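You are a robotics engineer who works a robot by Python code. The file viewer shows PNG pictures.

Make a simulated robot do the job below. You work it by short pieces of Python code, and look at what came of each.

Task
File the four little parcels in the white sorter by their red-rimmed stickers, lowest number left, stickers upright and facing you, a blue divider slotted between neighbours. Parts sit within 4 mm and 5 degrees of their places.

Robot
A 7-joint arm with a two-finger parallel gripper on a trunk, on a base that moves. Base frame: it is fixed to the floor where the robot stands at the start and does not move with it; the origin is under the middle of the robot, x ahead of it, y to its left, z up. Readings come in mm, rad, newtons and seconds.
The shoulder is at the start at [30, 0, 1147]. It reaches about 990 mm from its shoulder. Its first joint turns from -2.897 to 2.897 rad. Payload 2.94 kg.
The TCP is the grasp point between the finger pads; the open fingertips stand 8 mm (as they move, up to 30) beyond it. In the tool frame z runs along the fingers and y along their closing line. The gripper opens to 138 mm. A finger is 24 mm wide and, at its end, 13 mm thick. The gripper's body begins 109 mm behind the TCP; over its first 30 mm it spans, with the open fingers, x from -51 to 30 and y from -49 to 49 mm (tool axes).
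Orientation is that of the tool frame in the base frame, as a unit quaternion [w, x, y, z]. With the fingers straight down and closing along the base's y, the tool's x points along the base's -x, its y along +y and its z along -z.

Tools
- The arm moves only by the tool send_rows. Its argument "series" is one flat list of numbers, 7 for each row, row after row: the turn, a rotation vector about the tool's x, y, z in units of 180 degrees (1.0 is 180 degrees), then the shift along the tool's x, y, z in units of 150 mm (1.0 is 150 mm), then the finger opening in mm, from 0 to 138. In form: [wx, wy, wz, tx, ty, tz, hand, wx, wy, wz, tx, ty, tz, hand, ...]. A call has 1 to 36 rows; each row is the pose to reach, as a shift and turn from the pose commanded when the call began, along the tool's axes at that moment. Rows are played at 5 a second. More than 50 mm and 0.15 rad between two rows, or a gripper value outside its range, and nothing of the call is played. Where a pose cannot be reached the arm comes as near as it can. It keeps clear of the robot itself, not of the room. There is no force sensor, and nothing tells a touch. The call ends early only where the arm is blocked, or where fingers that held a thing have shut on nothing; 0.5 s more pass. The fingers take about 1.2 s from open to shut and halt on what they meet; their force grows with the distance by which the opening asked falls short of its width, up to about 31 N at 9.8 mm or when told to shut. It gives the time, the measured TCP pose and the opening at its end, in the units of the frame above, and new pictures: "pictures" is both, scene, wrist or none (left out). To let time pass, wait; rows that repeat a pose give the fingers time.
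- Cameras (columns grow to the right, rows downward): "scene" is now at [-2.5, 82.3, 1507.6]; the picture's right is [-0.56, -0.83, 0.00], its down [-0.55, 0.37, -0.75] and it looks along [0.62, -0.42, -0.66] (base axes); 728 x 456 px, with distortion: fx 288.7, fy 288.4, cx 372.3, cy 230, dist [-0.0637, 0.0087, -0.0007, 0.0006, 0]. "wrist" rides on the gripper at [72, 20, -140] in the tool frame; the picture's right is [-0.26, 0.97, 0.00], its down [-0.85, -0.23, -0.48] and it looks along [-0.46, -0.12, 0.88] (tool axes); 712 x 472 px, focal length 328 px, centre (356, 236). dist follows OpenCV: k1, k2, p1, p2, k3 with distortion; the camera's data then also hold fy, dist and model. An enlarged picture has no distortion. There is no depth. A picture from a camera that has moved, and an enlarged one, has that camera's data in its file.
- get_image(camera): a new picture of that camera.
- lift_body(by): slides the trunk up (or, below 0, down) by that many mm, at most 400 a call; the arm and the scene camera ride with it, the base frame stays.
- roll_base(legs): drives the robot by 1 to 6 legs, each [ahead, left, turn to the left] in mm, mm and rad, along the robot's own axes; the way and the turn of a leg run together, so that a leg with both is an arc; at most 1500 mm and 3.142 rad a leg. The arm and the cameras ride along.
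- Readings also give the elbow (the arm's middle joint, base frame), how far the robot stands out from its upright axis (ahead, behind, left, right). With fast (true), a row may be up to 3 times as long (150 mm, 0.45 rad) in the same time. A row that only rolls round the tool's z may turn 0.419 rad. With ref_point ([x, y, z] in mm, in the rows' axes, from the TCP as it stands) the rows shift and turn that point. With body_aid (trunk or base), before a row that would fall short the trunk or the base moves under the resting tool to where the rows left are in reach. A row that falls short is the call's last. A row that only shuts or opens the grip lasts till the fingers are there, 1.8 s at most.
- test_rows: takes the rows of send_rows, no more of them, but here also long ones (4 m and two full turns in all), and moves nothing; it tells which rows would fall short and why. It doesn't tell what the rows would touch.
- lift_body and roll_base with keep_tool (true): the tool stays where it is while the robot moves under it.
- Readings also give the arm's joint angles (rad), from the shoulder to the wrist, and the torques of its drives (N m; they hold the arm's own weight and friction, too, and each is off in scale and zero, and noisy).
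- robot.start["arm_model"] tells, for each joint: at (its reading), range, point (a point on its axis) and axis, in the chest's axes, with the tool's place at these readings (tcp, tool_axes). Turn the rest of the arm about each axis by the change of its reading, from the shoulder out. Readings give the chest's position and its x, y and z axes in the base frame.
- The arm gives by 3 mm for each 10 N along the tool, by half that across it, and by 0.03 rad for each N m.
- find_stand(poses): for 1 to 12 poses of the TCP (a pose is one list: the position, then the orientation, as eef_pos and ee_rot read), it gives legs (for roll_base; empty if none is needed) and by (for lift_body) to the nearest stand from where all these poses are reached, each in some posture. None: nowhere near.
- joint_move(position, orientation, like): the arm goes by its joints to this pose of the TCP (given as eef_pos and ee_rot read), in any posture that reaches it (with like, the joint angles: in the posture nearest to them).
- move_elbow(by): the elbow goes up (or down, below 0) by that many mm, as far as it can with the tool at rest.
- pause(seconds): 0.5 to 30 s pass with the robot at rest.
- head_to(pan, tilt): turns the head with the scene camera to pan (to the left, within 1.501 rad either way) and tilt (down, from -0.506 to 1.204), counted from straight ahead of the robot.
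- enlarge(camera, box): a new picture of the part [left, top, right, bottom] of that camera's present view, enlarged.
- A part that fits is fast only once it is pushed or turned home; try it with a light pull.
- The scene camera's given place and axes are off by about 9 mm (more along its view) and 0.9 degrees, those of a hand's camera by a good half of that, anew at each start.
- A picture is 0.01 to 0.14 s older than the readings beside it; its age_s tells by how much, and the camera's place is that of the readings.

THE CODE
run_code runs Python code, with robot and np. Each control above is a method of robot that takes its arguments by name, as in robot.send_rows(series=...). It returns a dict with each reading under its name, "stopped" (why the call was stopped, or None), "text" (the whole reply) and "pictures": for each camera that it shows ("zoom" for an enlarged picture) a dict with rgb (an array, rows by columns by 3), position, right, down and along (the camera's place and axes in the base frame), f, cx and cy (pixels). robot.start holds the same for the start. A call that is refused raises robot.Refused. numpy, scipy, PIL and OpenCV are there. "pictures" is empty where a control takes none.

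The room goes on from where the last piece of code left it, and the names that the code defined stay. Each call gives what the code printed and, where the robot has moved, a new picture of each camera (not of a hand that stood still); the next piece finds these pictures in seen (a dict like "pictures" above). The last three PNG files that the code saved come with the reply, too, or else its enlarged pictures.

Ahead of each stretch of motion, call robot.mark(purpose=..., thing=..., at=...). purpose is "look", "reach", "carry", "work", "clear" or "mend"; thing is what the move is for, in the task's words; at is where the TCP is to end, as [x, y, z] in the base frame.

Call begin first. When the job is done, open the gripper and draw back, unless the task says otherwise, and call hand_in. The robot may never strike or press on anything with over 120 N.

Request:
begin()

```text
The code runs in /workdir/runs/start0.
t: 0.0
eef_pos: [129.7, -430.0, 1117.7]
ee_rot: [0.0, 0.0, 1.0, 0.0]
opening: 138.1
joint angles: [0.661, 0.274, -0.808, 1.761, 0.211, 1.197, -1.529]
joint torques: [0.86, -14.29, 0.14, -9.08, -0.05, -0.01, 0.05]
elbow: [107.9, -90.5, 1488.2]
trunk travel left (down, up): [-367.0, 87.0]
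robot x, y, heading: [0.4, 2.1, 0.002]
stands out: [283.0, 283.0, 283.0, 524.0]
chest position: [1.0, -0.1, 1146.1]
chest axes: [[1.0, 0.0, 0.0], [0.0, 1.0, 0.0], [0.0, 0.0, 1.0]]
head pan, tilt: [-0.597, 0.721]
at 0 s; pictures: scene, wrist
```

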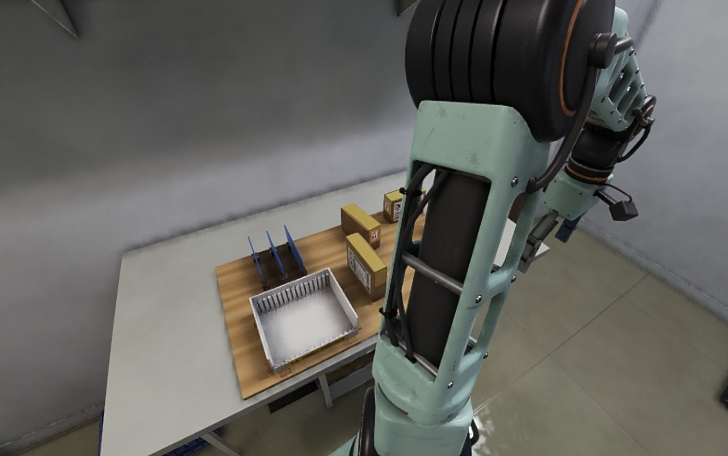

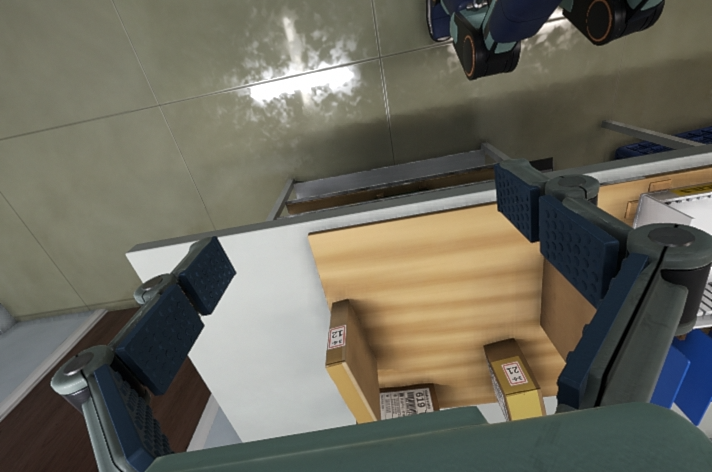

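```python
import json
print(robot.start.keys())
for k,v in robot.start.items():
    if k not in('pictures','text'): print(k,v)
for c,p in robot.start['pictures'].items():
    print(c,{k:v for k,v in p.items() if k!='rgb'})
from PIL import Image
a=robot.enlarge(camera='scene',box=[230,250,380,390])
b=robot.enlarge(camera='scene',box=[310,170,450,310])
c=robot.enlarge(camera='scene',box=[230,210,330,310])
for r in (a,b,c):
    p=r['pictures']['zoom']; print(p['rgb'].shape,{k:v for k,v in p.items() if k!='rgb'})
```

```text
dict_keys(['stopped', 'text', 't', 'eef_pos', 'ee_rot', 'opening', 'joint angles', 'joint torques', 'elbow', 'trunk travel left (down, up)', 'robot x, y, heading', 'stands out', 'chest position', 'chest axes', 'head pan, tilt', 'pictures', 'arm_model'])
stopped None
t 0.0
eef_pos [129.7, -430.0, 1117.7]
ee_rot [0.0, 0.0, 1.0, 0.0]
opening 138.1
joint angles [0.661, 0.274, -0.808, 1.761, 0.211, 1.197, -1.529]
joint torques [0.86, -14.29, 0.14, -9.08, -0.05, -0.01, 0.05]
elbow [107.9, -90.5, 1488.2]
trunk travel left (down, up) [-367.0, 87.0]
robot x, y, heading [0.4, 2.1, 0.002]
stands out [283.0, 283.0, 283.0, 524.0]
chest position [1.0, -0.1, 1146.1]
chest axes [[1.0, 0.0, 0.0], [0.0, 1.0, 0.0], [0.0, 0.0, 1.0]]
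head pan, tilt [-0.597, 0.721]
arm_model {'at': [0.66113, 0.27349, -0.80879, 1.76069, 0.21153, 1.1973, -1.52908], 'range': [[-2.86234, 2.86234], [-1.46608, 2.05949], [-2.56563, 2.56563], [0.03491, 2.56563], [-2.86234, 2.86234], [-2.00713, 2.00713], [-3.00197, 3.00197]], 'point': [[30.0, 0.0, -140.0], [30.0, 0.0, 0.0], [53.0, -17.9, 104.0], [109.5, -93.2, 340.2], [121.5, -209.3, 330.5], [130.8, -430.7, 243.7], [130.8, -430.7, 173.7]], 'axis': [[0.0, 0.0, -1.0], [0.6139, 0.7893, 0.0], [0.2132, -0.1658, 0.9628], [0.9737, 0.1173, -0.1954], [0.0389, -0.9303, -0.3648], [0.9991, 0.0417, 0.0001], [0.0001, -0.0001, -1.0]], 'slides': [False, False, False, False, False, False, False], 'tcp': [130.8, -430.7, -28.3], 'tool_axes': [[-1.0, 0.0, -0.0001], [0.0, 1.0, -0.0001], [0.0001, -0.0001, -1.0]]}
scene {'position': array([  -2.5,   82.3, 1507.6]), 'right': array([-0.5626, -0.8267,  0.    ]), 'down': array([-0.5456,  0.3713, -0.7513]), 'along': array([ 0.6211, -0.4227, -0.66  ]), 'f': 288.7, 'cx': 372.3, 'cy': 230.0, 'fy': 288.4, 'dist': array([-0.0637,  0.0087, -0.0007,  0.0006,  0.    ]), 'model': 'radial', 'age_s': 0.068}
wrist {'position': array([  59.7, -410.5, 1258.9]), 'right': array([ 0.2616,  0.9652, -0.0013]), 'down': array([ 0.8488, -0.2295,  0.4762]), 'along': array([ 0.4592, -0.1257, -0.8794]), 'f': 328.1, 'cx': 356.0, 'cy': 236.0, 'age_s': 0.069}
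(453, 728, 3) {'position': array([  -2.5,   82.3, 1507.6]), 'right': array([-0.5626, -0.8267,  0.    ]), 'down': array([-0.5456,  0.3713, -0.7513]), 'along': array([ 0.6211, -0.4227, -0.66  ]), 'f': 895.4, 'cx': 580.9, 'cy': -62.3, 'age_s': 0.068}
(453, 728, 3) {'position': array([  -2.5,   82.3, 1507.6]), 'right': array([-0.5626, -0.8267,  0.    ]), 'down': array([-0.5456,  0.3713, -0.7513]), 'along': array([ 0.6211, -0.4227, -0.66  ]), 'f': 926.6, 'cx': 338.9, 'cy': 193.8, 'age_s': 0.068}
(453, 728, 3) {'position': array([  -2.5,   82.3, 1507.6]), 'right': array([-0.5626, -0.8267,  0.    ]), 'down': array([-0.5456,  0.3713, -0.7513]), 'along': array([ 0.6211, -0.4227, -0.66  ]), 'f': 1280.9, 'cx': 780.7, 'cy': 90.1, 'age_s': 0.068}
at 0 s; pictures: 002_zoom.png, 003_zoom.png, 004_zoom.png
```

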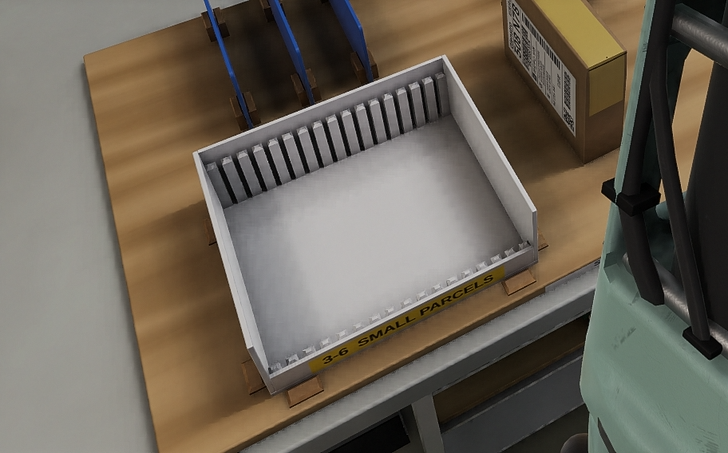

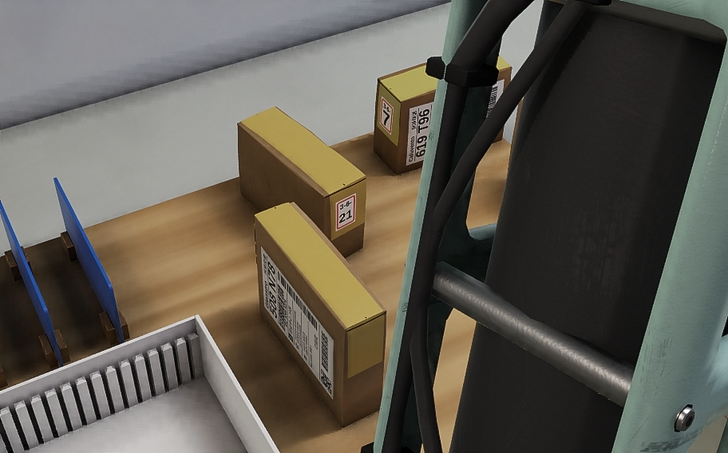

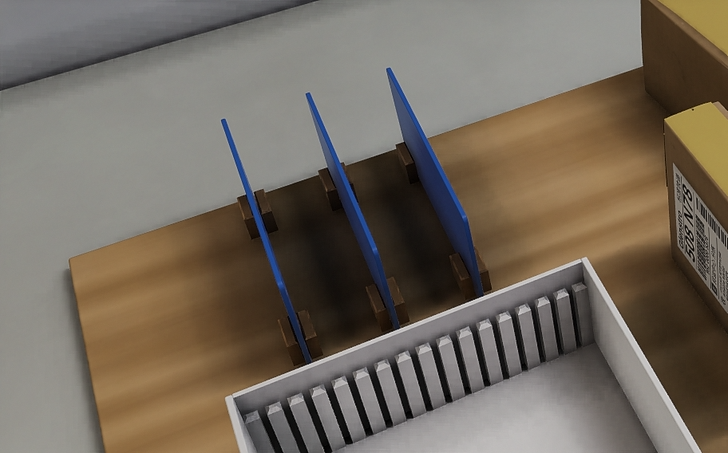

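```python
Z={}
def zoom(cam,box,name=None):
    r=robot.enlarge(camera=cam,box=box); p=r['pictures']['zoom']
    if name: Z[name]=p
    return p
Z['s_sorter']=a['pictures']['zoom'];Z['s_parc']=b['pictures']['zoom'];Z['s_div']=c['pictures']['zoom']
Z['s0']=robot.start['pictures']['scene'];Z['w0']=robot.start['pictures']['wrist']
zoom('wrist',[290,280,450,430],'w_a');zoom('wrist',[450,290,610,430],'w_b');zoom('wrist',[560,150,712,330],'w_c')
```

```text
at 0 s; pictures: 005_zoom.png, 006_zoom.png, 007_zoom.png
```

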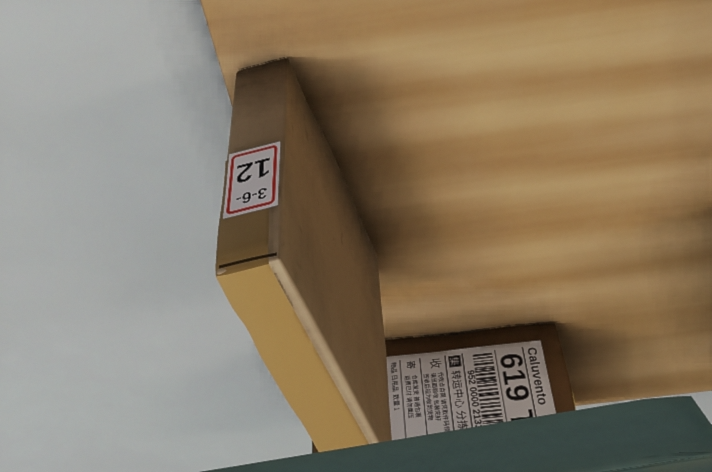

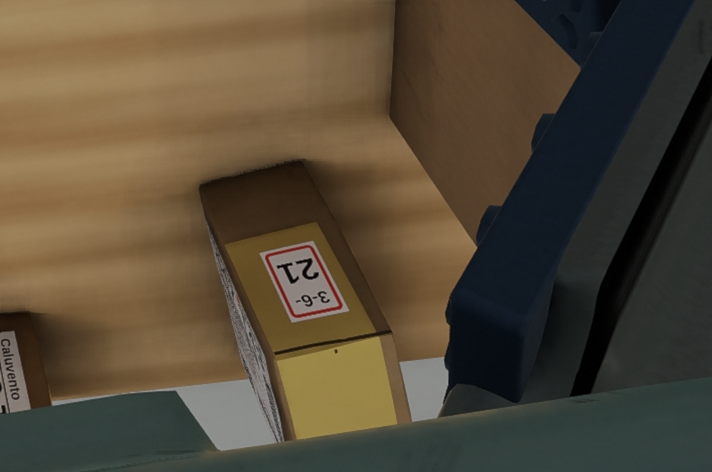

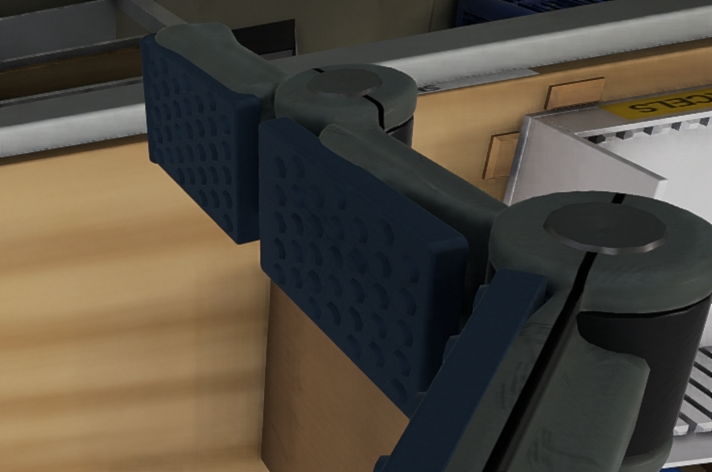

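```python
import cv2
from scipy.spatial.transform import Rotation as Rot
np.set_printoptions(precision=2,suppress=True)
def ray(p,u,v):
    if 'dist' in p and p.get('dist') is not None:
        K=np.array([[p['f'],0,p['cx']],[0,p.get('fy',p['f']),p['cy']],[0,0,1]])
        x,y=cv2.undistortPoints(np.array([[[u,v]]],float),K,np.array(p['dist']))[0,0]
    else:
        x=(u-p['cx'])/p['f'];y=(v-p['cy'])/p['f']
    d=np.array(p['along'])+x*np.array(p['right'])+y*np.array(p['down'])
    return np.array(p['position'],float),d/np.linalg.norm(d)
def onz(p,u,v,z):
    o,d=ray(p,u,v);return o+d*(z-o[2])/d[2]
def tri(*obs):
    A=np.zeros((3,3));b=np.zeros(3);R=[]
    for p,u,v in obs:
        o,d=ray(p,u,v);M=np.eye(3)-np.outer(d,d);A+=M;b+=M@o;R.append((o,M))
    X=np.linalg.solve(A,b)
    return X,np.array([np.linalg.norm(M@(X-o)) for o,M in R])
def proj(p,X):
    X=np.atleast_2d(X)-np.array(p['position'])
    x=X@np.array(p['right']);y=X@np.array(p['down']);z=X@np.array(p['along'])
    x=x/z;y=y/z
    if 'dist' in p and p.get('dist') is not None:
        k1,k2,p1,p2,k3=p['dist'];r2=x*x+y*y;k=1+k1*r2+k2*r2**2
        x,y=x*k+2*p1*x*y+p2*(r2+2*x*x),y*k+p1*(r2+2*y*y)+2*p2*x*y
    return np.stack([p['f']*x+p['cx'],p.get('fy',p['f'])*y+p['cy']],1)
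sp=Z['s_parc'];wb=Z['w_b'];wa=Z['w_a'];ss=Z['s_sorter'];wc=Z['w_c']
print('21 ftl',tri((sp,330,195),(wb,391,332)))
print('21 ftr',tri((sp,366,178),(wb,275,353)))
print('21 fbr',tri((sp,363,249),(wb,200,186)))
print('7 bl',tri((sp,396,175),(wa,557,322)))
print('X fbr',tri((ss,622,145),(wb,390,116)))
print('sorter front right top',tri((ss,536,210),(wc,667,180)))
print('sorter front right low',tri((ss,537,262),(wc,527,117)))
zoom('scene',[378,185,418,225],'s7');zoom('scene',[262,325,362,385],'s_front');zoom('scene',[245,265,335,320],'s_back')
```

```text
21 ftl (array([ 524.13, -266.27,  952.33]), array([0.7, 0.7]))
21 ftr (array([ 532.01, -312.09,  946.66]), array([1.86, 1.86]))
21 fbr (array([ 534.31, -312.12,  850.91]), array([1.62, 1.62]))
7 bl (array([ 608.3 , -409.39,  850.44]), array([1.42, 1.42]))
X fbr (array([ 397.63, -229.96,  891.32]), array([52.21, 52.21]))
sorter front right top (array([308.86, -91.09, 931.86]), array([1.67, 1.67]))
sorter front right low (array([311.22, -90.73, 854.69]), array([2.04, 2.04]))
at 0 s; pictures: 008_zoom.png, 009_zoom.png, 010_zoom.png
```

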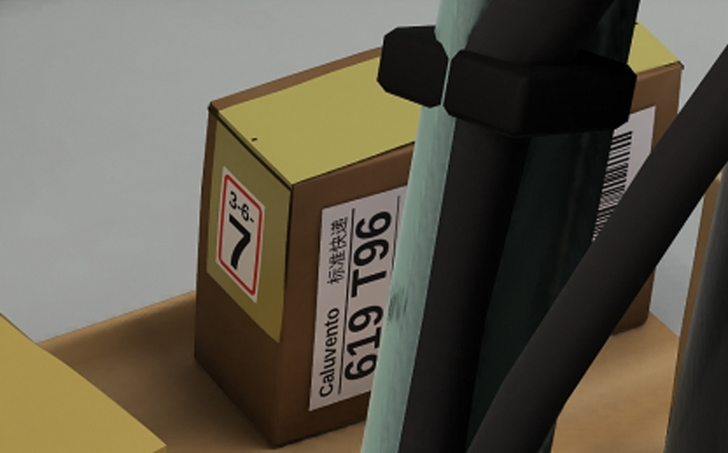

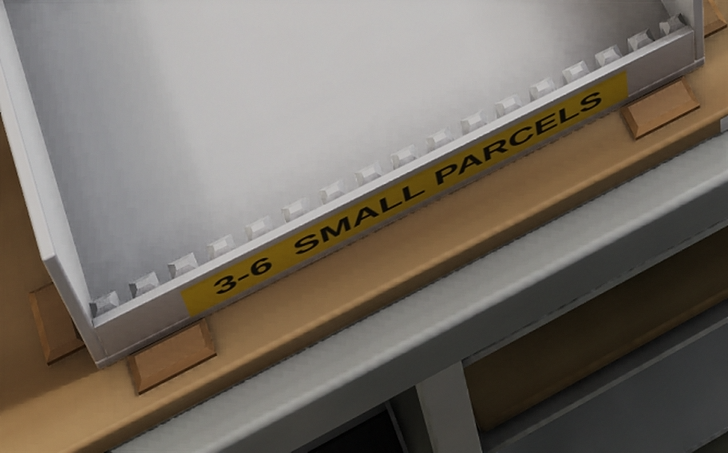

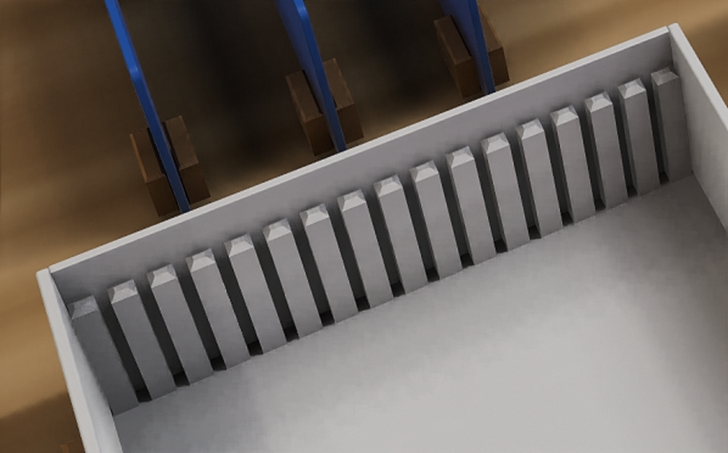

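```python
sf=Z['s_front'];sb=Z['s_back'];sd=Z['s_div'];s7=Z['s7']
for z in (928,932):
  print('z',z)
  for n,(u,v) in dict(BL=(194,153),BR=(445,55),FR=(536,209),FL=(247,348)).items(): print(n,onz(ss,u,v,z))
print('base FL',onz(sf,97,366,851),'base FR',onz(sf,706,64,851))
print('board',onz(ss,84,55,851),onz(sd,69,259,851))
ribs=[(83,305),(123,289),(162,274),(201,258),(240,243),(277,228),(314,213),(351,199),(388,184),(425,170),(460,156),(496,141),(531,128),(565,114),(598,101),(632,87),(664,75)]
for z in (905,912):
    P=np.array([onz(sb,u,v,z) for u,v in ribs]);print(z,P[[0,-1]],np.linalg.norm(np.diff(P,axis=0),axis=1))
print('rib feet',onz(sb,113,415,855),onz(sb,692,173,855))
print('dividers')
for z in (940,950,960):
  print(z,[ (onz(sd,*a_,z)[:2],onz(sd,*b_,z)[:2]) for a_,b_ in [((224,120),(281,285)),((309,94),(374,250)),((390,69),(465,218))]])
print('X top',[onz(sp,u,v,950) for u,v in [(255,214),(295,201),(386,311),(346,332)]],'bot',onz(sp,342,427,851),onz(sp,380,408,851),onz(wb,390,116,851))
print('21 top',[onz(sp,u,v,950) for u,v in [(238,122),(277,106),(366,178),(330,195)]],'bot',onz(sp,241,197,851),onz(sp,363,249,851))
print('7 top',[onz(s7,u,v,950) for u,v in [(210,105),(292,186),(683,64),(638,22)]],'bot',onz(s7,195,357,851),onz(s7,275,447,851),onz(s7,648,322,851))
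print('12 bot',[onz(wa,u,v,851) for u,v in [(236,70),(289,58),(379,250)]],'top',[onz(wa,u,v,950) for u,v in [(217,275),(279,258)]])
print('21 bot w',onz(wb,200,186,851),onz(wb,303,160,851))
```

```text
z 928
BL [502.88  98.71 928.  ]
BR [ 482.79 -107.67  928.  ]
FR [313.54 -93.18 928.  ]
FL [332.75 114.46 928.  ]
z 932
BL [499.4   98.59 932.  ]
BR [ 479.44 -106.36  932.  ]
FR [311.35 -91.97 932.  ]
FL [330.44 114.24 932.  ]
base FL [335.09 115.65 851.  ] base FR [313.93 -93.2  851.  ]
board [743.63 155.64 851.  ] [742.92 156.34 851.  ]
905 [[ 503.45   91.81  905.  ]
 [ 484.2  -100.67  905.  ]] [12.22 12.01 12.24 12.3  11.89 12.03 12.06 12.32 12.35 11.91 12.48 12.06
 12.04 11.73 12.32 11.53]
912 [[497.57  91.7  912.  ]
 [478.55 -98.55 912.  ]] [12.08 11.87 12.1  12.16 11.75 11.89 11.92 12.18 12.2  11.77 12.33 11.92
 11.9  11.59 12.17 11.4 ]
rib feet [498.12  97.37 855.  ] [ 478.85 -103.2   855.  ]
dividers
940 [(array([711.99,  36.45]), array([552.82,  50.27])), (array([705.94, -18.09]), array([548.41,  -3.44])), (array([700.13, -72.53]), array([542.14, -58.15]))]
950 [(array([699.4 ,  37.25]), array([543.03,  50.83])), (array([693.46, -16.32]), array([538.7 ,  -1.93])), (array([687.75, -69.8 ]), array([532.54, -55.67]))]
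960 [(array([686.81,  38.06]), array([533.25,  51.4 ])), (array([680.98, -14.55]), array([529.  ,  -0.42])), (array([675.37, -67.07]), array([522.95, -53.2 ]))]
X top [array([ 541.72, -197.79,  950.  ]), array([ 536.41, -236.47,  950.  ]), array([ 384.11, -226.22,  950.  ]), array([ 384.19, -187.57,  950.  ])] bot [ 370.16 -174.45  851.  ] [ 367.69 -211.9   851.  ] [ 512.58 -218.46  851.  ]
21 top [array([ 668.94, -252.61,  950.  ]), array([ 670.23, -299.01,  950.  ]), array([ 526.46, -308.17,  950.  ]), array([ 525.43, -267.19,  950.  ])] bot [ 670.02 -248.75  851.  ] [ 532.24 -310.94  851.  ]
7 top [array([ 651.82, -413.09,  950.  ]), array([ 604.63, -408.32,  950.  ]), array([ 588.2 , -545.98,  950.  ]), array([ 613.67, -550.33,  950.  ])] bot [ 654.93 -412.79  851.  ] [ 604.51 -407.09  851.  ] [ 586.63 -545.62  851.  ]
12 bot [array([ 378.15, -537.07,  851.  ]), array([ 377.73, -509.17,  851.  ]), array([ 523.12, -497.48,  851.  ])] top [array([ 407.44, -547.93,  950.  ]), array([ 404.25, -518.99,  950.  ])]
21 bot w [ 536.6  -312.32  851.  ] [ 531.69 -260.81  851.  ]
at 0 s; pictures: none, as the robot has not moved
```

```python
zoom('scene',[315,228,425,304],'sX');zoom('scene',[305,188,415,256],'s21');zoom('scene',[222,220,332,296],'sD')
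for k in('sX','s21','sD'):print(Z[k]['f'])
```

```text
1707.4
1902.9
1684.9
at 0 s; pictures: 011_zoom.png, 012_zoom.png, 013_zoom.png
```

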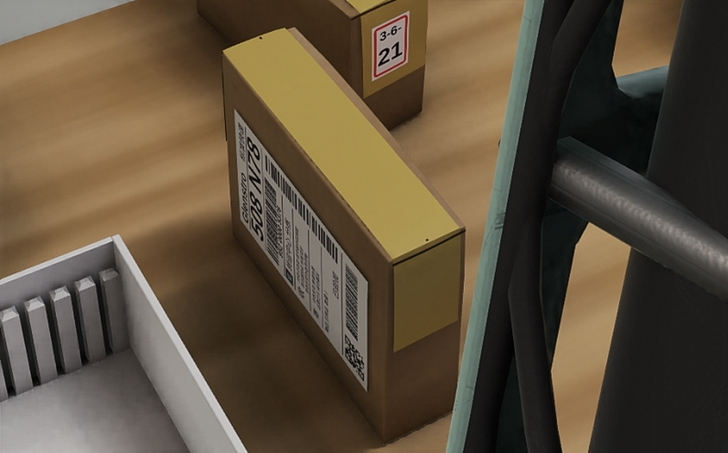

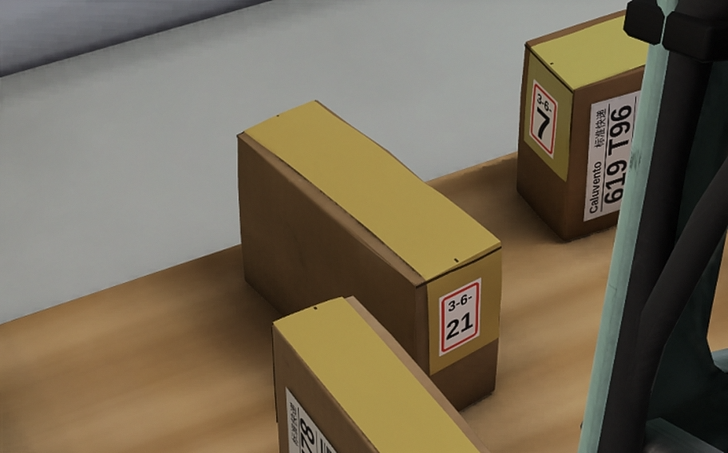

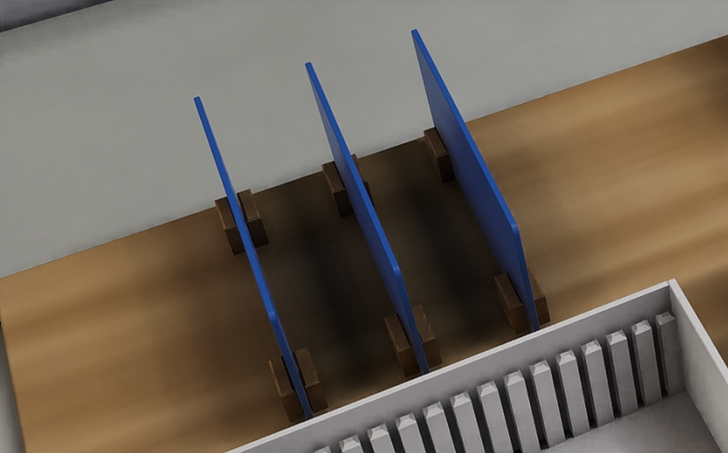

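```python
R0=Rot.from_quat([0,1,0,0])  # x,y,z,w : fingers down, camera on robot's side
def RY(deg,tilt=0): return Rot.from_euler('z',deg,degrees=True)*Rot.from_euler('y',tilt,degrees=True)*R0
def q2R(q): return Rot.from_quat([q[1],q[2],q[3],q[0]])
def R2q(R):
    q=R.as_quat();return [q[3],q[0],q[1],q[2]]
CMD=dict(p=np.array(robot.start['eef_pos'],float),R=R0,g=138.)
LAST=robot.start
def plan(wps,v=42.,w=0.12,blend=40.,acc=3):
    # wps: list of (pos,R,g) ; returns list of poses on a rounded path with eased ends
    P=[CMD['p']]+[np.array(x[0],float) for x in wps];RR=[CMD['R']]+[x[1] for x in wps];G=[CMD['g']]+[x[2] for x in wps]
    VV=[(x[3] if len(x)>3 else v) for x in wps]
    n=len(wps)
    def at(s):
        i=min(int(s),n-1);t=s-i
        return P[i]+(P[i+1]-P[i])*t,RR[i]*Rot.from_rotvec((RR[i].inv()*RR[i+1]).as_rotvec()*t),G[i]+(G[i+1]-G[i])*t
    L=[max(np.linalg.norm(P[i+1]-P[i]),1e-6) for i in range(n)]
    S=np.linspace(0,n,200*n+1);D=[]
    for s in S:
        p,R,g=at(s);k=int(round(s))
        if 0<k<n and blend>0:
            b=min(blend,L[k-1]*.5,L[k]*.5);a0=k-b/L[k-1];a1=k+b/L[k]
            if a0<s<a1:
                t=.5*(s-a0)/(k-a0) if s<k else .5+.5*(s-k)/(a1-k)
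                p=(1-t)**2*at(a0)[0]+2*t*(1-t)*P[k]+t*t*at(a1)[0]
        D.append((p,R,g))
    c=[0]
    for i in range(1,len(D)):
        vi=VV[min(int(S[i]-1e-9),n-1)]
        c.append(c[-1]+max(np.linalg.norm(D[i][0]-D[i-1][0])/vi,(D[i-1][1].inv()*D[i][1]).magnitude()/w,abs(D[i][2]-D[i-1][2])/22.,1e-9))
    c=np.array(c)
    N=1
    while True:
        sp_=np.array([min(1,(i+.7)/acc,(N-i-.3)/acc) for i in range(N)])
        if sp_.sum()>=c[-1]:break
        N+=1
    u=np.cumsum(sp_)/sp_.sum()*c[-1]
    out=[D[min(np.searchsorted(c,x-1e-9),len(D)-1)] for x in u];out[-1]=(P[-1],RR[-1],G[-1])
    return out
def rows(poses):
    s=[]
    for p,R,g in poses:
        s+=list((CMD['R'].inv()*R).as_rotvec()/np.pi)+list(CMD['R'].inv().apply(np.array(p)-CMD['p'])/150)+[float(g)]
    return [float(x) for x in s]
def show(r):
    R=q2R(r['ee_rot']);e=(R*R0.inv()).as_euler('ZYX',degrees=True)
    print('t',r['t'],'pos',r['eef_pos'],'ypr',e,'open',r['opening'],'stopped',r['stopped'],'\n  cmd',CMD['p'],'q',r.get('joint angles'),'elbow',r.get('elbow'),'\n  tau',r.get('joint torques'),'chest',r.get('chest position'))
def play(poses,**k):
    global LAST
    assert len(poses)<=36,len(poses)
    r=robot.send_rows(series=rows(poses),**k)
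    CMD.update(p=np.array(poses[-1][0],float),R=poses[-1][1],g=poses[-1][2]);LAST=r;show(r)
    if r['stopped']:print(r['text'])
    return r
def go(wps,**k): return play(plan(wps,**k))
def test(wps,**k):
    ps=plan(wps,**k);print(len(ps),robot.test_rows(series=rows(ps))['text'])
POSE={k:robot.start for k in Z}
def zoom(cam,box,name):
    r=robot.enlarge(camera=cam,box=[int(round(x)) for x in box]); Z[name]=r['pictures']['zoom'];POSE[name]=LAST;return Z[name]
def snap(cam,name):
    r=robot.get_image(camera=cam);Z[name]=r['pictures'][cam];POSE[name]=LAST;return Z[name]
w0=Z['w0']
MOUNT={k:R0.inv().apply(w0[k]) for k in('right','down','along')};MOUNT['position']=R0.inv().apply(w0['position']-CMD['p']);print(MOUNT)
def simcam(p,R):
    d={k:R.apply(MOUNT[k]) for k in MOUNT};d['position']=d['position']+p;d.update(f=328.1,cx=356,cy=236);return d
pts=dict(Xfar=(518,-200,935),sFL=(333,114,928),sFR=(313,-93,928),sBL=(503,99,928),sBR=(483,-108,928),d1n=(553,50,935),d1f=(712,36,935),d3n=(542,-58,935),d3f=(700,-72,935),p12=(450,-520,975),p7=(620,-480,950),p21=(600,-280,950))
for p,y in [((400,-250,1130),-12),((660,-70,1090),-40),((670,-60,1080),-30)]:
    cam=simcam(np.array(p),RY(y));print(p,y,cam['position'],{k:proj(cam,v)[0].round() for k,v in pts.items()})
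test([((400,-250,1130),RY(-12),138),((660,-70,1090),RY(-40),40)])
```

```text
{'right': array([-0.26,  0.97,  0.  ]), 'down': array([-0.85, -0.23, -0.48]), 'along': array([-0.46, -0.13,  0.88]), 'position': array([  70. ,   19.5, -141.2])}
(400, -250, 1130) -12 [ 335.58 -216.37 1271.2 ] {'Xfar': array([443., 215.]), 'sFL': array([ 777., -192.]), 'sFR': array([480., -49.]), 'sBL': array([742.,  64.]), 'sBR': array([514., 148.]), 'd1n': array([691., 140.]), 'd1f': array([682., 263.]), 'd3n': array([578., 178.]), 'd3f': array([588., 289.]), 'p12': array([166., 297.]), 'p7': array([282., 361.]), 'p21': array([408., 300.])}
(660, -70, 1090) -40 [ 618.91  -10.07 1231.2 ] {'Xfar': array([152., 178.]), 'sFL': array([ -25., -645.]), 'sFR': array([ -96., -126.]), 'sBL': array([ 301., -243.]), 'sBR': array([152.,  62.]), 'd1n': array([327., -90.]), 'd1f': array([482.,  80.]), 'd3n': array([242.,  52.]), 'd3f': array([390., 177.]), 'p12': array([-16., 375.]), 'p7': array([153., 392.]), 'p21': array([196., 284.])}
(670, -60, 1080) -30 [ 619.13   -8.11 1221.2 ] {'Xfar': array([116., 144.]), 'sFL': array([  40., -833.]), 'sFR': array([-137., -257.]), 'sBL': array([ 344., -264.]), 'sBR': array([134.,  20.]), 'd1n': array([347., -98.]), 'd1f': array([475., 106.]), 'd3n': array([235.,  29.]), 'd3f': array([370., 185.]), 'p12': array([-117.,  331.]), 'p7': array([ 83., 372.]), 'p21': array([149., 265.])}
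18 every row is in reach
at 0 s; pictures: scene, wrist
```

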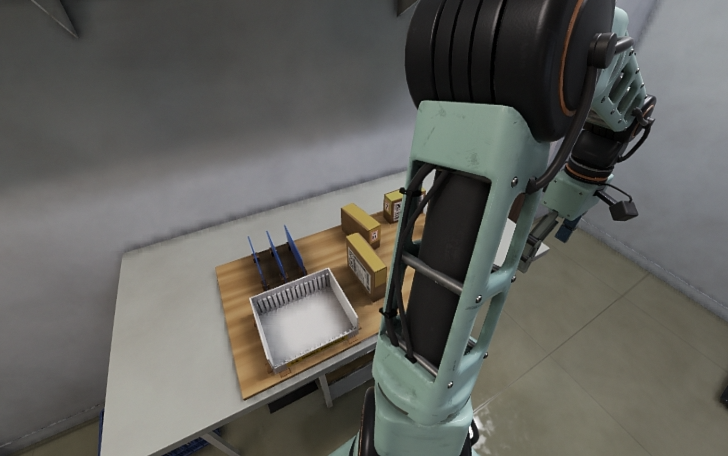

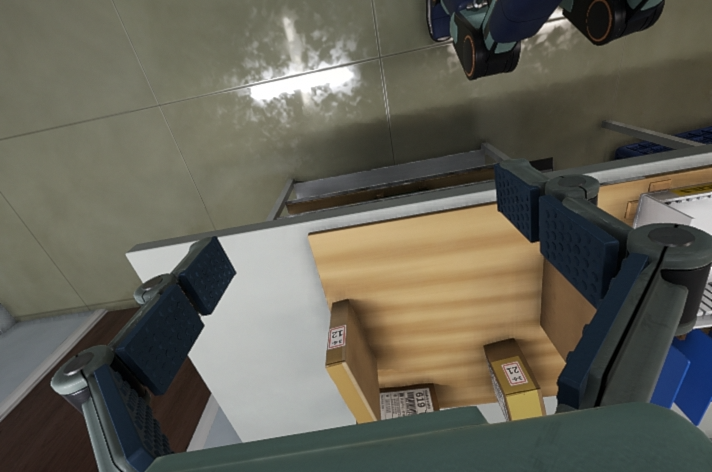

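```python
robot.mark(purpose='reach',thing='blue divider',at=[345,-230,1130])
go([((345,-230,1130),RY(-3),34)])
snap('wrist','w1');snap('scene','s1')
```

```text
t 2.4 pos [344.8, -230.5, 1130.2] ypr [-2.98 -0.01 -0.23] open 34.3 stopped None 
  cmd [ 345. -230. 1130.] q [0.133, 0.061, -0.518, 1.908, 0.028, 1.18, -0.606] elbow [77.4, -25.7, 1502.5] 
  tau [1.56, -12.77, 1.62, -9.05, -0.09, -0.03, 0.02] chest [1.0, 0.0, 1146.1]
at 2 s; pictures: scene, wrist
```

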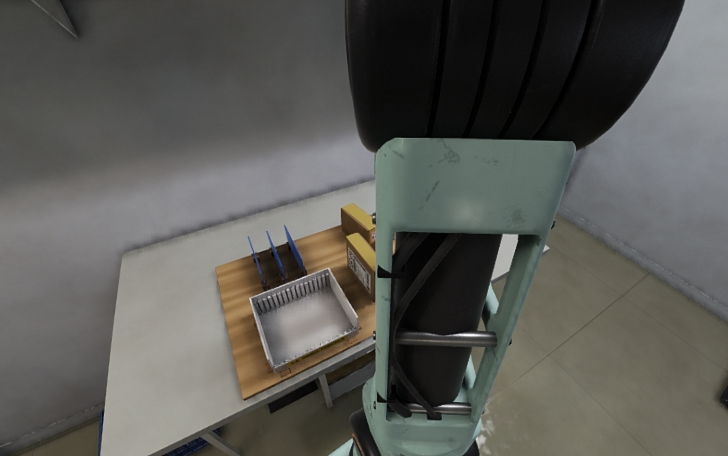

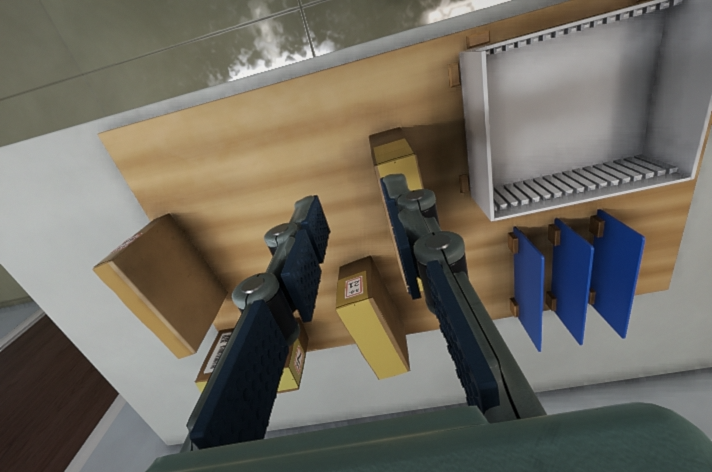

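```python
zoom('wrist',[480,130,712,250],'w1_back');zoom('wrist',[440,0,690,110],'w1_front');zoom('wrist',[490,200,660,360],'w1_div')
print({k:v for k,v in Z['w1'].items() if k!='rgb'})
Rm=q2R(LAST['ee_rot']);print(Rm.inv().apply(Z['w1']['position']-np.array(LAST['eef_pos'])))
```

```text
{'position': array([ 274.9, -204.3, 1270.8]), 'right': array([ 0.31,  0.95, -0.  ]), 'down': array([ 0.84, -0.27,  0.48]), 'along': array([ 0.45, -0.15, -0.88]), 'f': 328.1, 'cx': 356.0, 'cy': 236.0, 'age_s': 0.092}
[  71.15   21.97 -140.7 ]
at 2 s; pictures: 020_zoom.png, 021_zoom.png, 022_zoom.png
```

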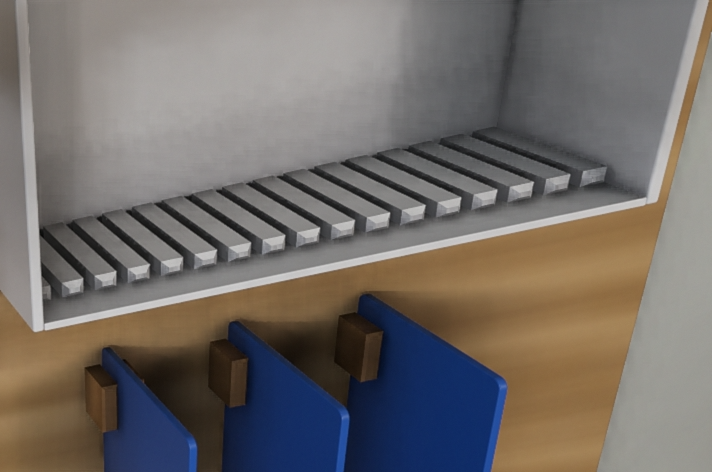

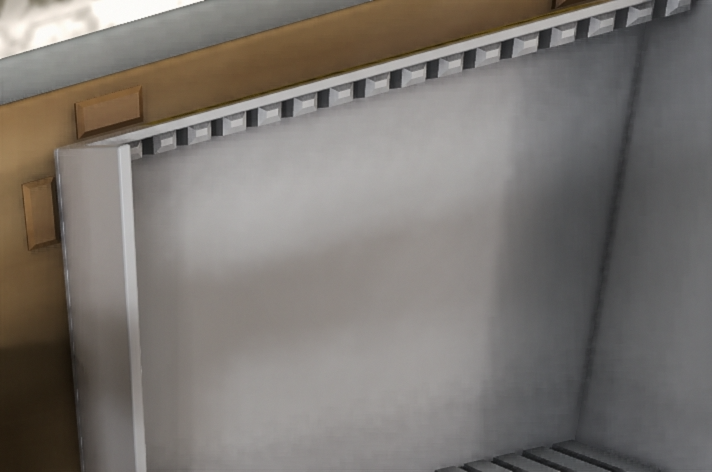

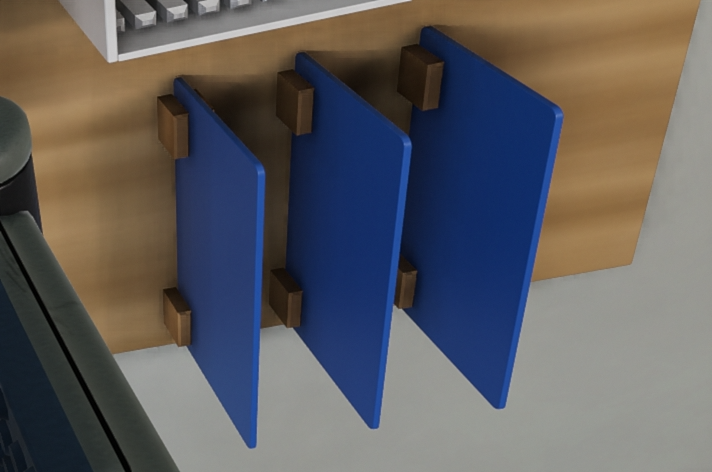

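```python
zoom('wrist',[80,200,250,370],'w1_12');zoom('wrist',[270,245,430,400],'w1_21');zoom('wrist',[260,115,460,270],'w1_fing')
```

```text
at 2 s; pictures: 023_zoom.png, 024_zoom.png, 025_zoom.png
```

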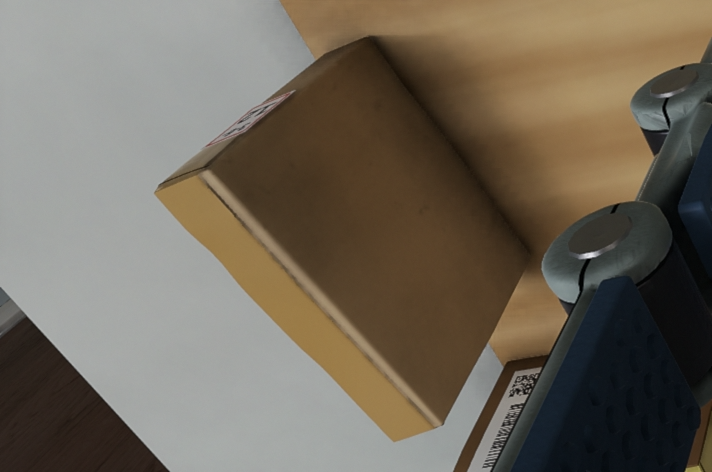

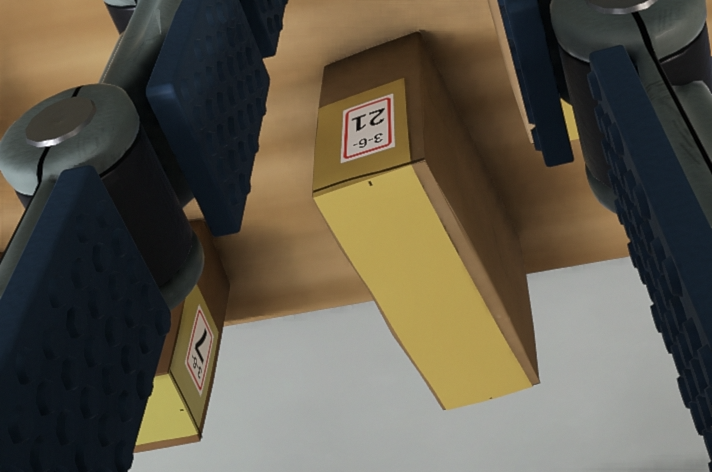

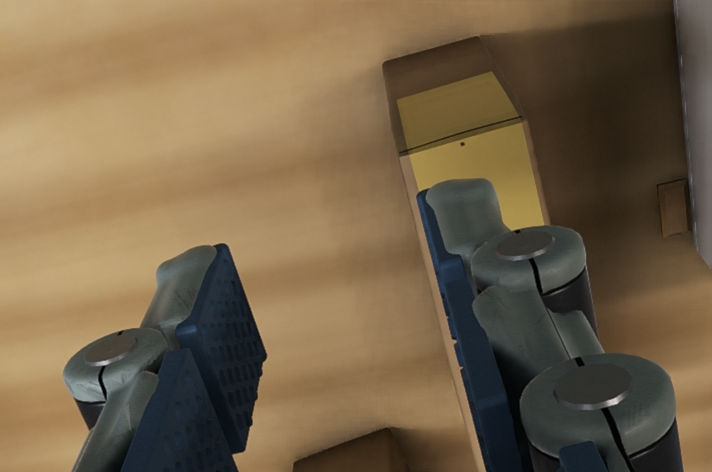

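```python
VIEW={'w0':(np.array([130,-430,1118.]),R0,robot.start),'w1':(CMD['p'].copy(),CMD['R'],LAST)}
robot.mark(purpose='look',thing='red-rimmed sticker of the fourth parcel',at=[672,-55,1050])
go([((672,-55,1050),RY(-30),34)])
snap('wrist','w2');snap('scene','s2');VIEW['w2']=(CMD['p'].copy(),CMD['R'],LAST)
u,v=proj(Z['w2'],(518,-200,930))[0];zoom('wrist',[max(0,u-70),v-50,u+70,v+50],'w2_X')
```

```text
t 5.3 pos [671.3, -55.4, 1051.0] ypr [-29.8   -0.08   0.14] open 34.3 stopped None 
  cmd [ 672.  -55. 1050.] q [-0.086, 0.878, -0.387, 0.918, 0.3, 1.389, 0.295] elbow [327.9, 12.5, 1353.0] 
  tau [1.75, -30.16, -0.34, -8.7, 0.02, -0.02, -0.04] chest [1.0, -0.1, 1146.3]
at 5 s; pictures: scene, wrist, 029_zoom.png
```

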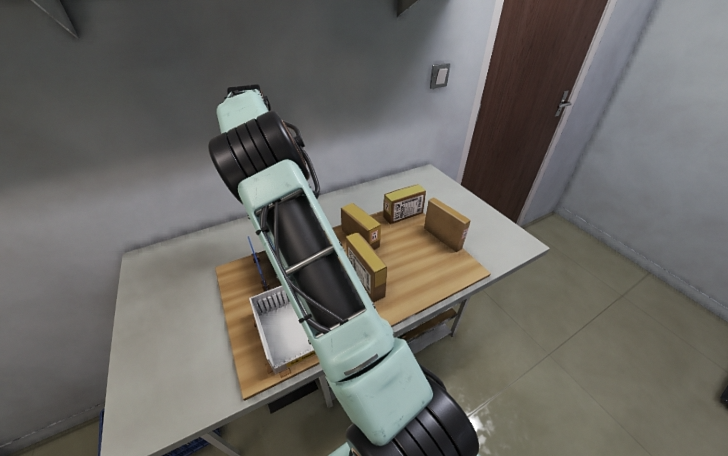

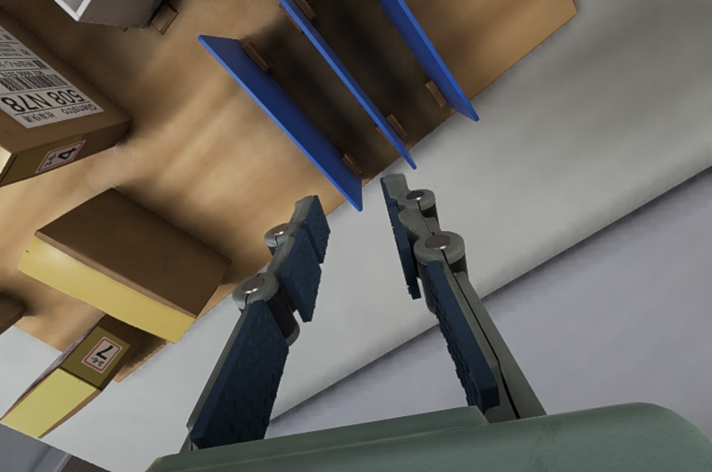

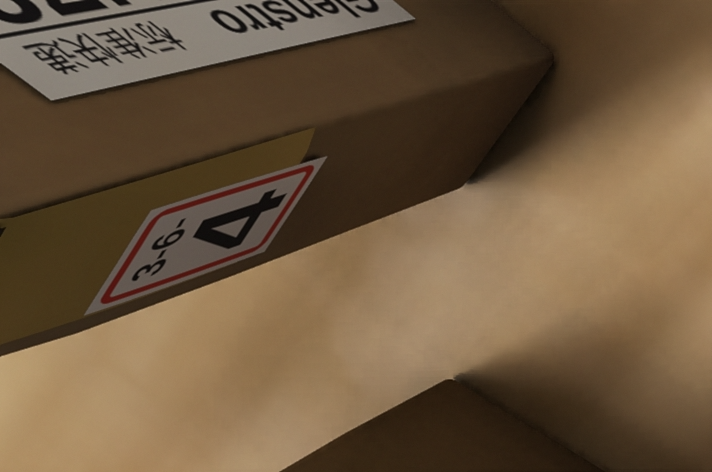

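```python
zoom('wrist',[180,0,360,120],'w2_dn');zoom('wrist',[320,90,500,220],'w2_df');zoom('wrist',[40,0,200,100],'w2_s')
```

```text
at 5 s; pictures: 031_zoom.png, 032_zoom.png, 033_zoom.png
```

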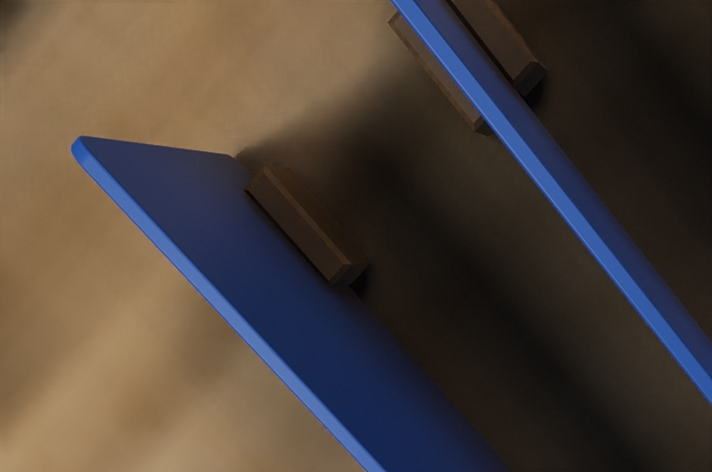

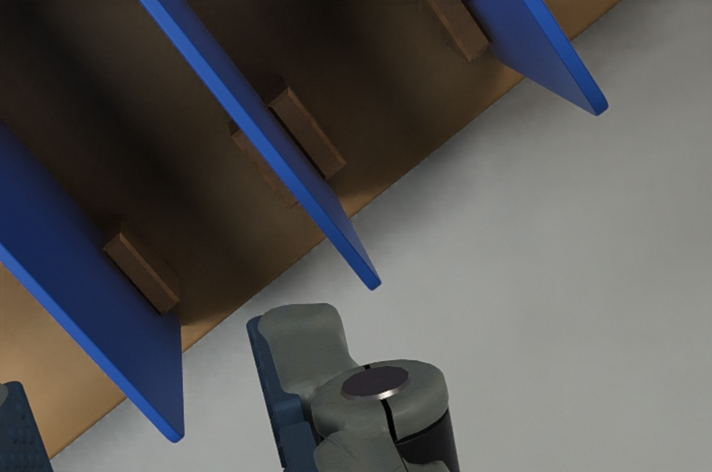

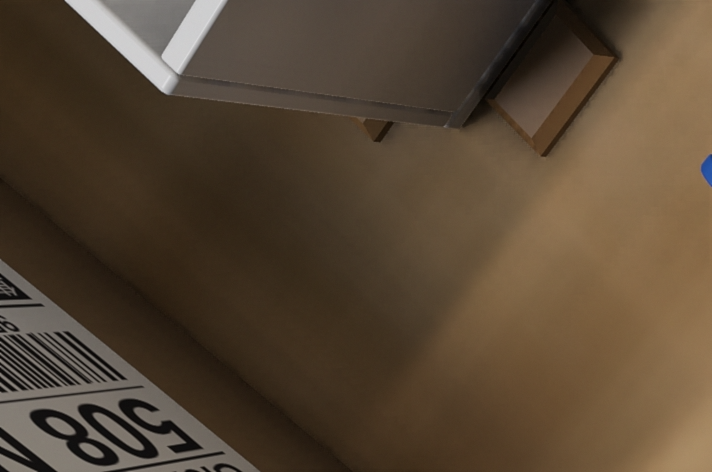

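```python
zoom('wrist',[0,180,250,350],'w2_21');zoom('wrist',[0,305,200,445],'w2_7');zoom('scene',[375,178,495,258],'s2_712')
```

```text
at 5 s; pictures: 034_zoom.png, 035_zoom.png, 036_zoom.png
```

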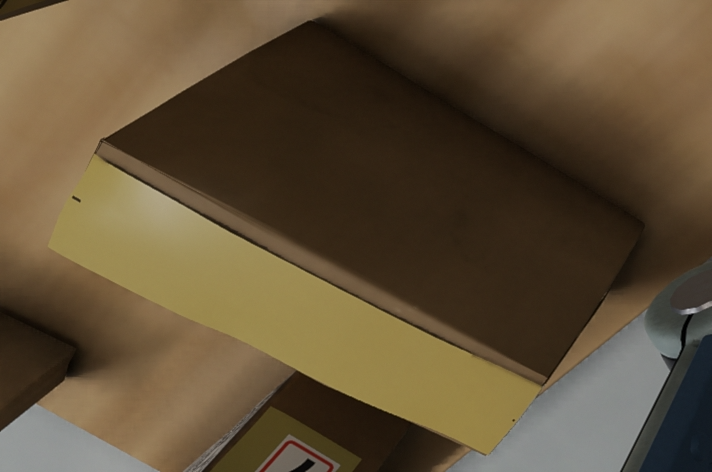

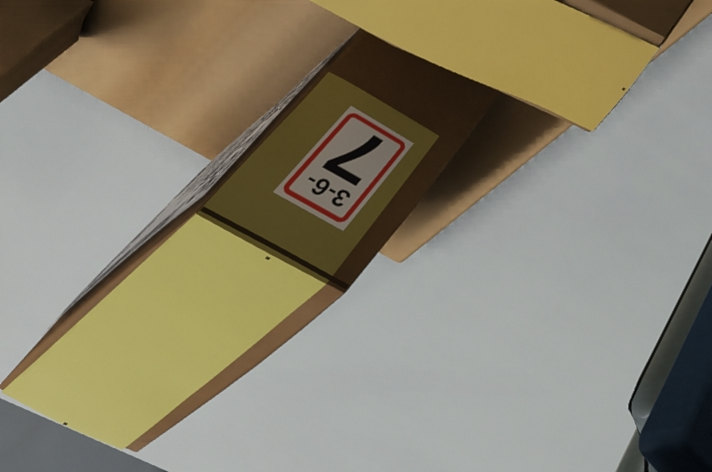

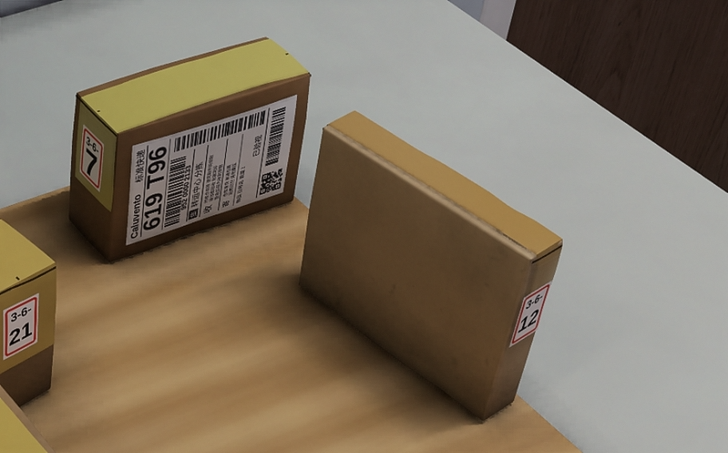

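```python
def camR(p):
    M=np.stack([p['right'],p['down'],p['along']],1);return Rot.from_matrix(M)
for k,(p,R,r) in VIEW.items():
    c=Z[k];Rm=q2R(r['ee_rot'])
    print(k,'vs cmd',R.inv().apply(c['position']-p),(R.inv()*camR(c)).as_euler('ZYX',degrees=True),'vs read',Rm.inv().apply(c['position']-np.array(r['eef_pos'])),(Rm.inv()*camR(c)).as_euler('ZYX',degrees=True))
for k in Z: print(k,Z[k]['position'],camR(Z[k]).as_euler('ZYX',degrees=True),Z[k]['f'])
```

```text
w0 vs cmd [  70.3   19.5 -140.9] [105.17  -0.07 -28.43] vs read [  70.    19.5 -141.2] [105.17  -0.07 -28.43]
w1 vs cmd [  71.35   22.   -140.8 ] [105.29  -0.21 -28.37] vs read [  71.15   21.97 -140.7 ] [105.31   0.01 -28.3 ]
w2 vs cmd [  73.28   19.12 -140.9 ] [104.99   0.05 -28.46] vs read [  72.6    20.42 -139.95] [105.19  -0.1  -28.42]
s_sorter [  -2.5   82.3 1507.6] [-124.24   -0.   -131.3 ] 895.4
s_parc [  -2.5   82.3 1507.6] [-124.24   -0.   -131.3 ] 926.6
s_div [  -2.5   82.3 1507.6] [-124.24   -0.   -131.3 ] 1280.9
s0 [  -2.5   82.3 1507.6] [-124.24   -0.   -131.3 ] 288.7
w0 [  59.7 -410.5 1258.9] [ 74.83   0.07 151.57] 328.1
w_a [  59.7 -410.5 1258.9] [ 74.83   0.07 151.57] 1032.4
w_b [  59.7 -410.5 1258.9] [ 74.83   0.07 151.57] 1106.2
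w_c [  59.7 -410.5 1258.9] [ 74.83   0.07 151.57] 860.4
s7 [  -2.5   82.3 1507.6] [-124.24   -0.   -131.3 ] 3264.5
s_front [  -2.5   82.3 1507.6] [-124.24   -0.   -131.3 ] 2036.3
s_back [  -2.5   82.3 1507.6] [-124.24   -0.   -131.3 ] 2273.5
sX [  -2.5   82.3 1507.6] [-124.24   -0.   -131.3 ] 1707.4
s21 [  -2.5   82.3 1507.6] [-124.24   -0.   -131.3 ] 1902.9
sD [  -2.5   82.3 1507.6] [-124.24   -0.   -131.3 ] 1684.9
w1 [ 274.9 -204.3 1270.8] [ 71.71   0.21 151.63] 328.1
s1 [  -2.5   82.4 1507.6] [-124.24   -0.   -131.29] 288.7
w1_back [ 274.9 -204.3 1270.8] [ 71.71   0.21 151.63] 1006.9
w1_front [ 274.9 -204.3 1270.8] [ 71.71   0.21 151.63] 934.4
w1_div [ 274.9 -204.3 1270.8] [ 71.71   0.21 151.63] 967.9
w1_12 [ 274.9 -204.3 1270.8] [ 71.71   0.21 151.63] 911.0
w1_21 [ 274.9 -204.3 1270.8] [ 71.71   0.21 151.63] 999.1
w1_fing [ 274.9 -204.3 1270.8] [ 71.71   0.21 151.63] 999.1
w2 [ 618.1   -1.8 1190.9] [ 45.01  -0.05 151.54] 328.1
s2 [  -2.5   82.4 1507.8] [-124.24   -0.   -131.3 ] 288.7
w2_X [ 618.1   -1.8 1190.9] [ 45.01  -0.05 151.54] 1548.6
w2_dn [ 618.1   -1.8 1190.9] [ 45.01  -0.05 151.54] 1290.5
w2_df [ 618.1   -1.8 1190.9] [ 45.01  -0.05 151.54] 1191.3
w2_s [ 618.1   -1.8 1190.9] [ 45.01  -0.05 151.54] 1460.0
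w2_21 [ 618.1   -1.8 1190.9] [ 45.01  -0.05 151.54] 911.0
w2_7 [ 618.1   -1.8 1190.9] [ 45.01  -0.05 151.54] 1106.2
s2_712 [  -2.5   82.4 1507.8] [-124.24   -0.   -131.3 ] 1615.4
at 5 s; pictures: none, as the robot has not moved
```

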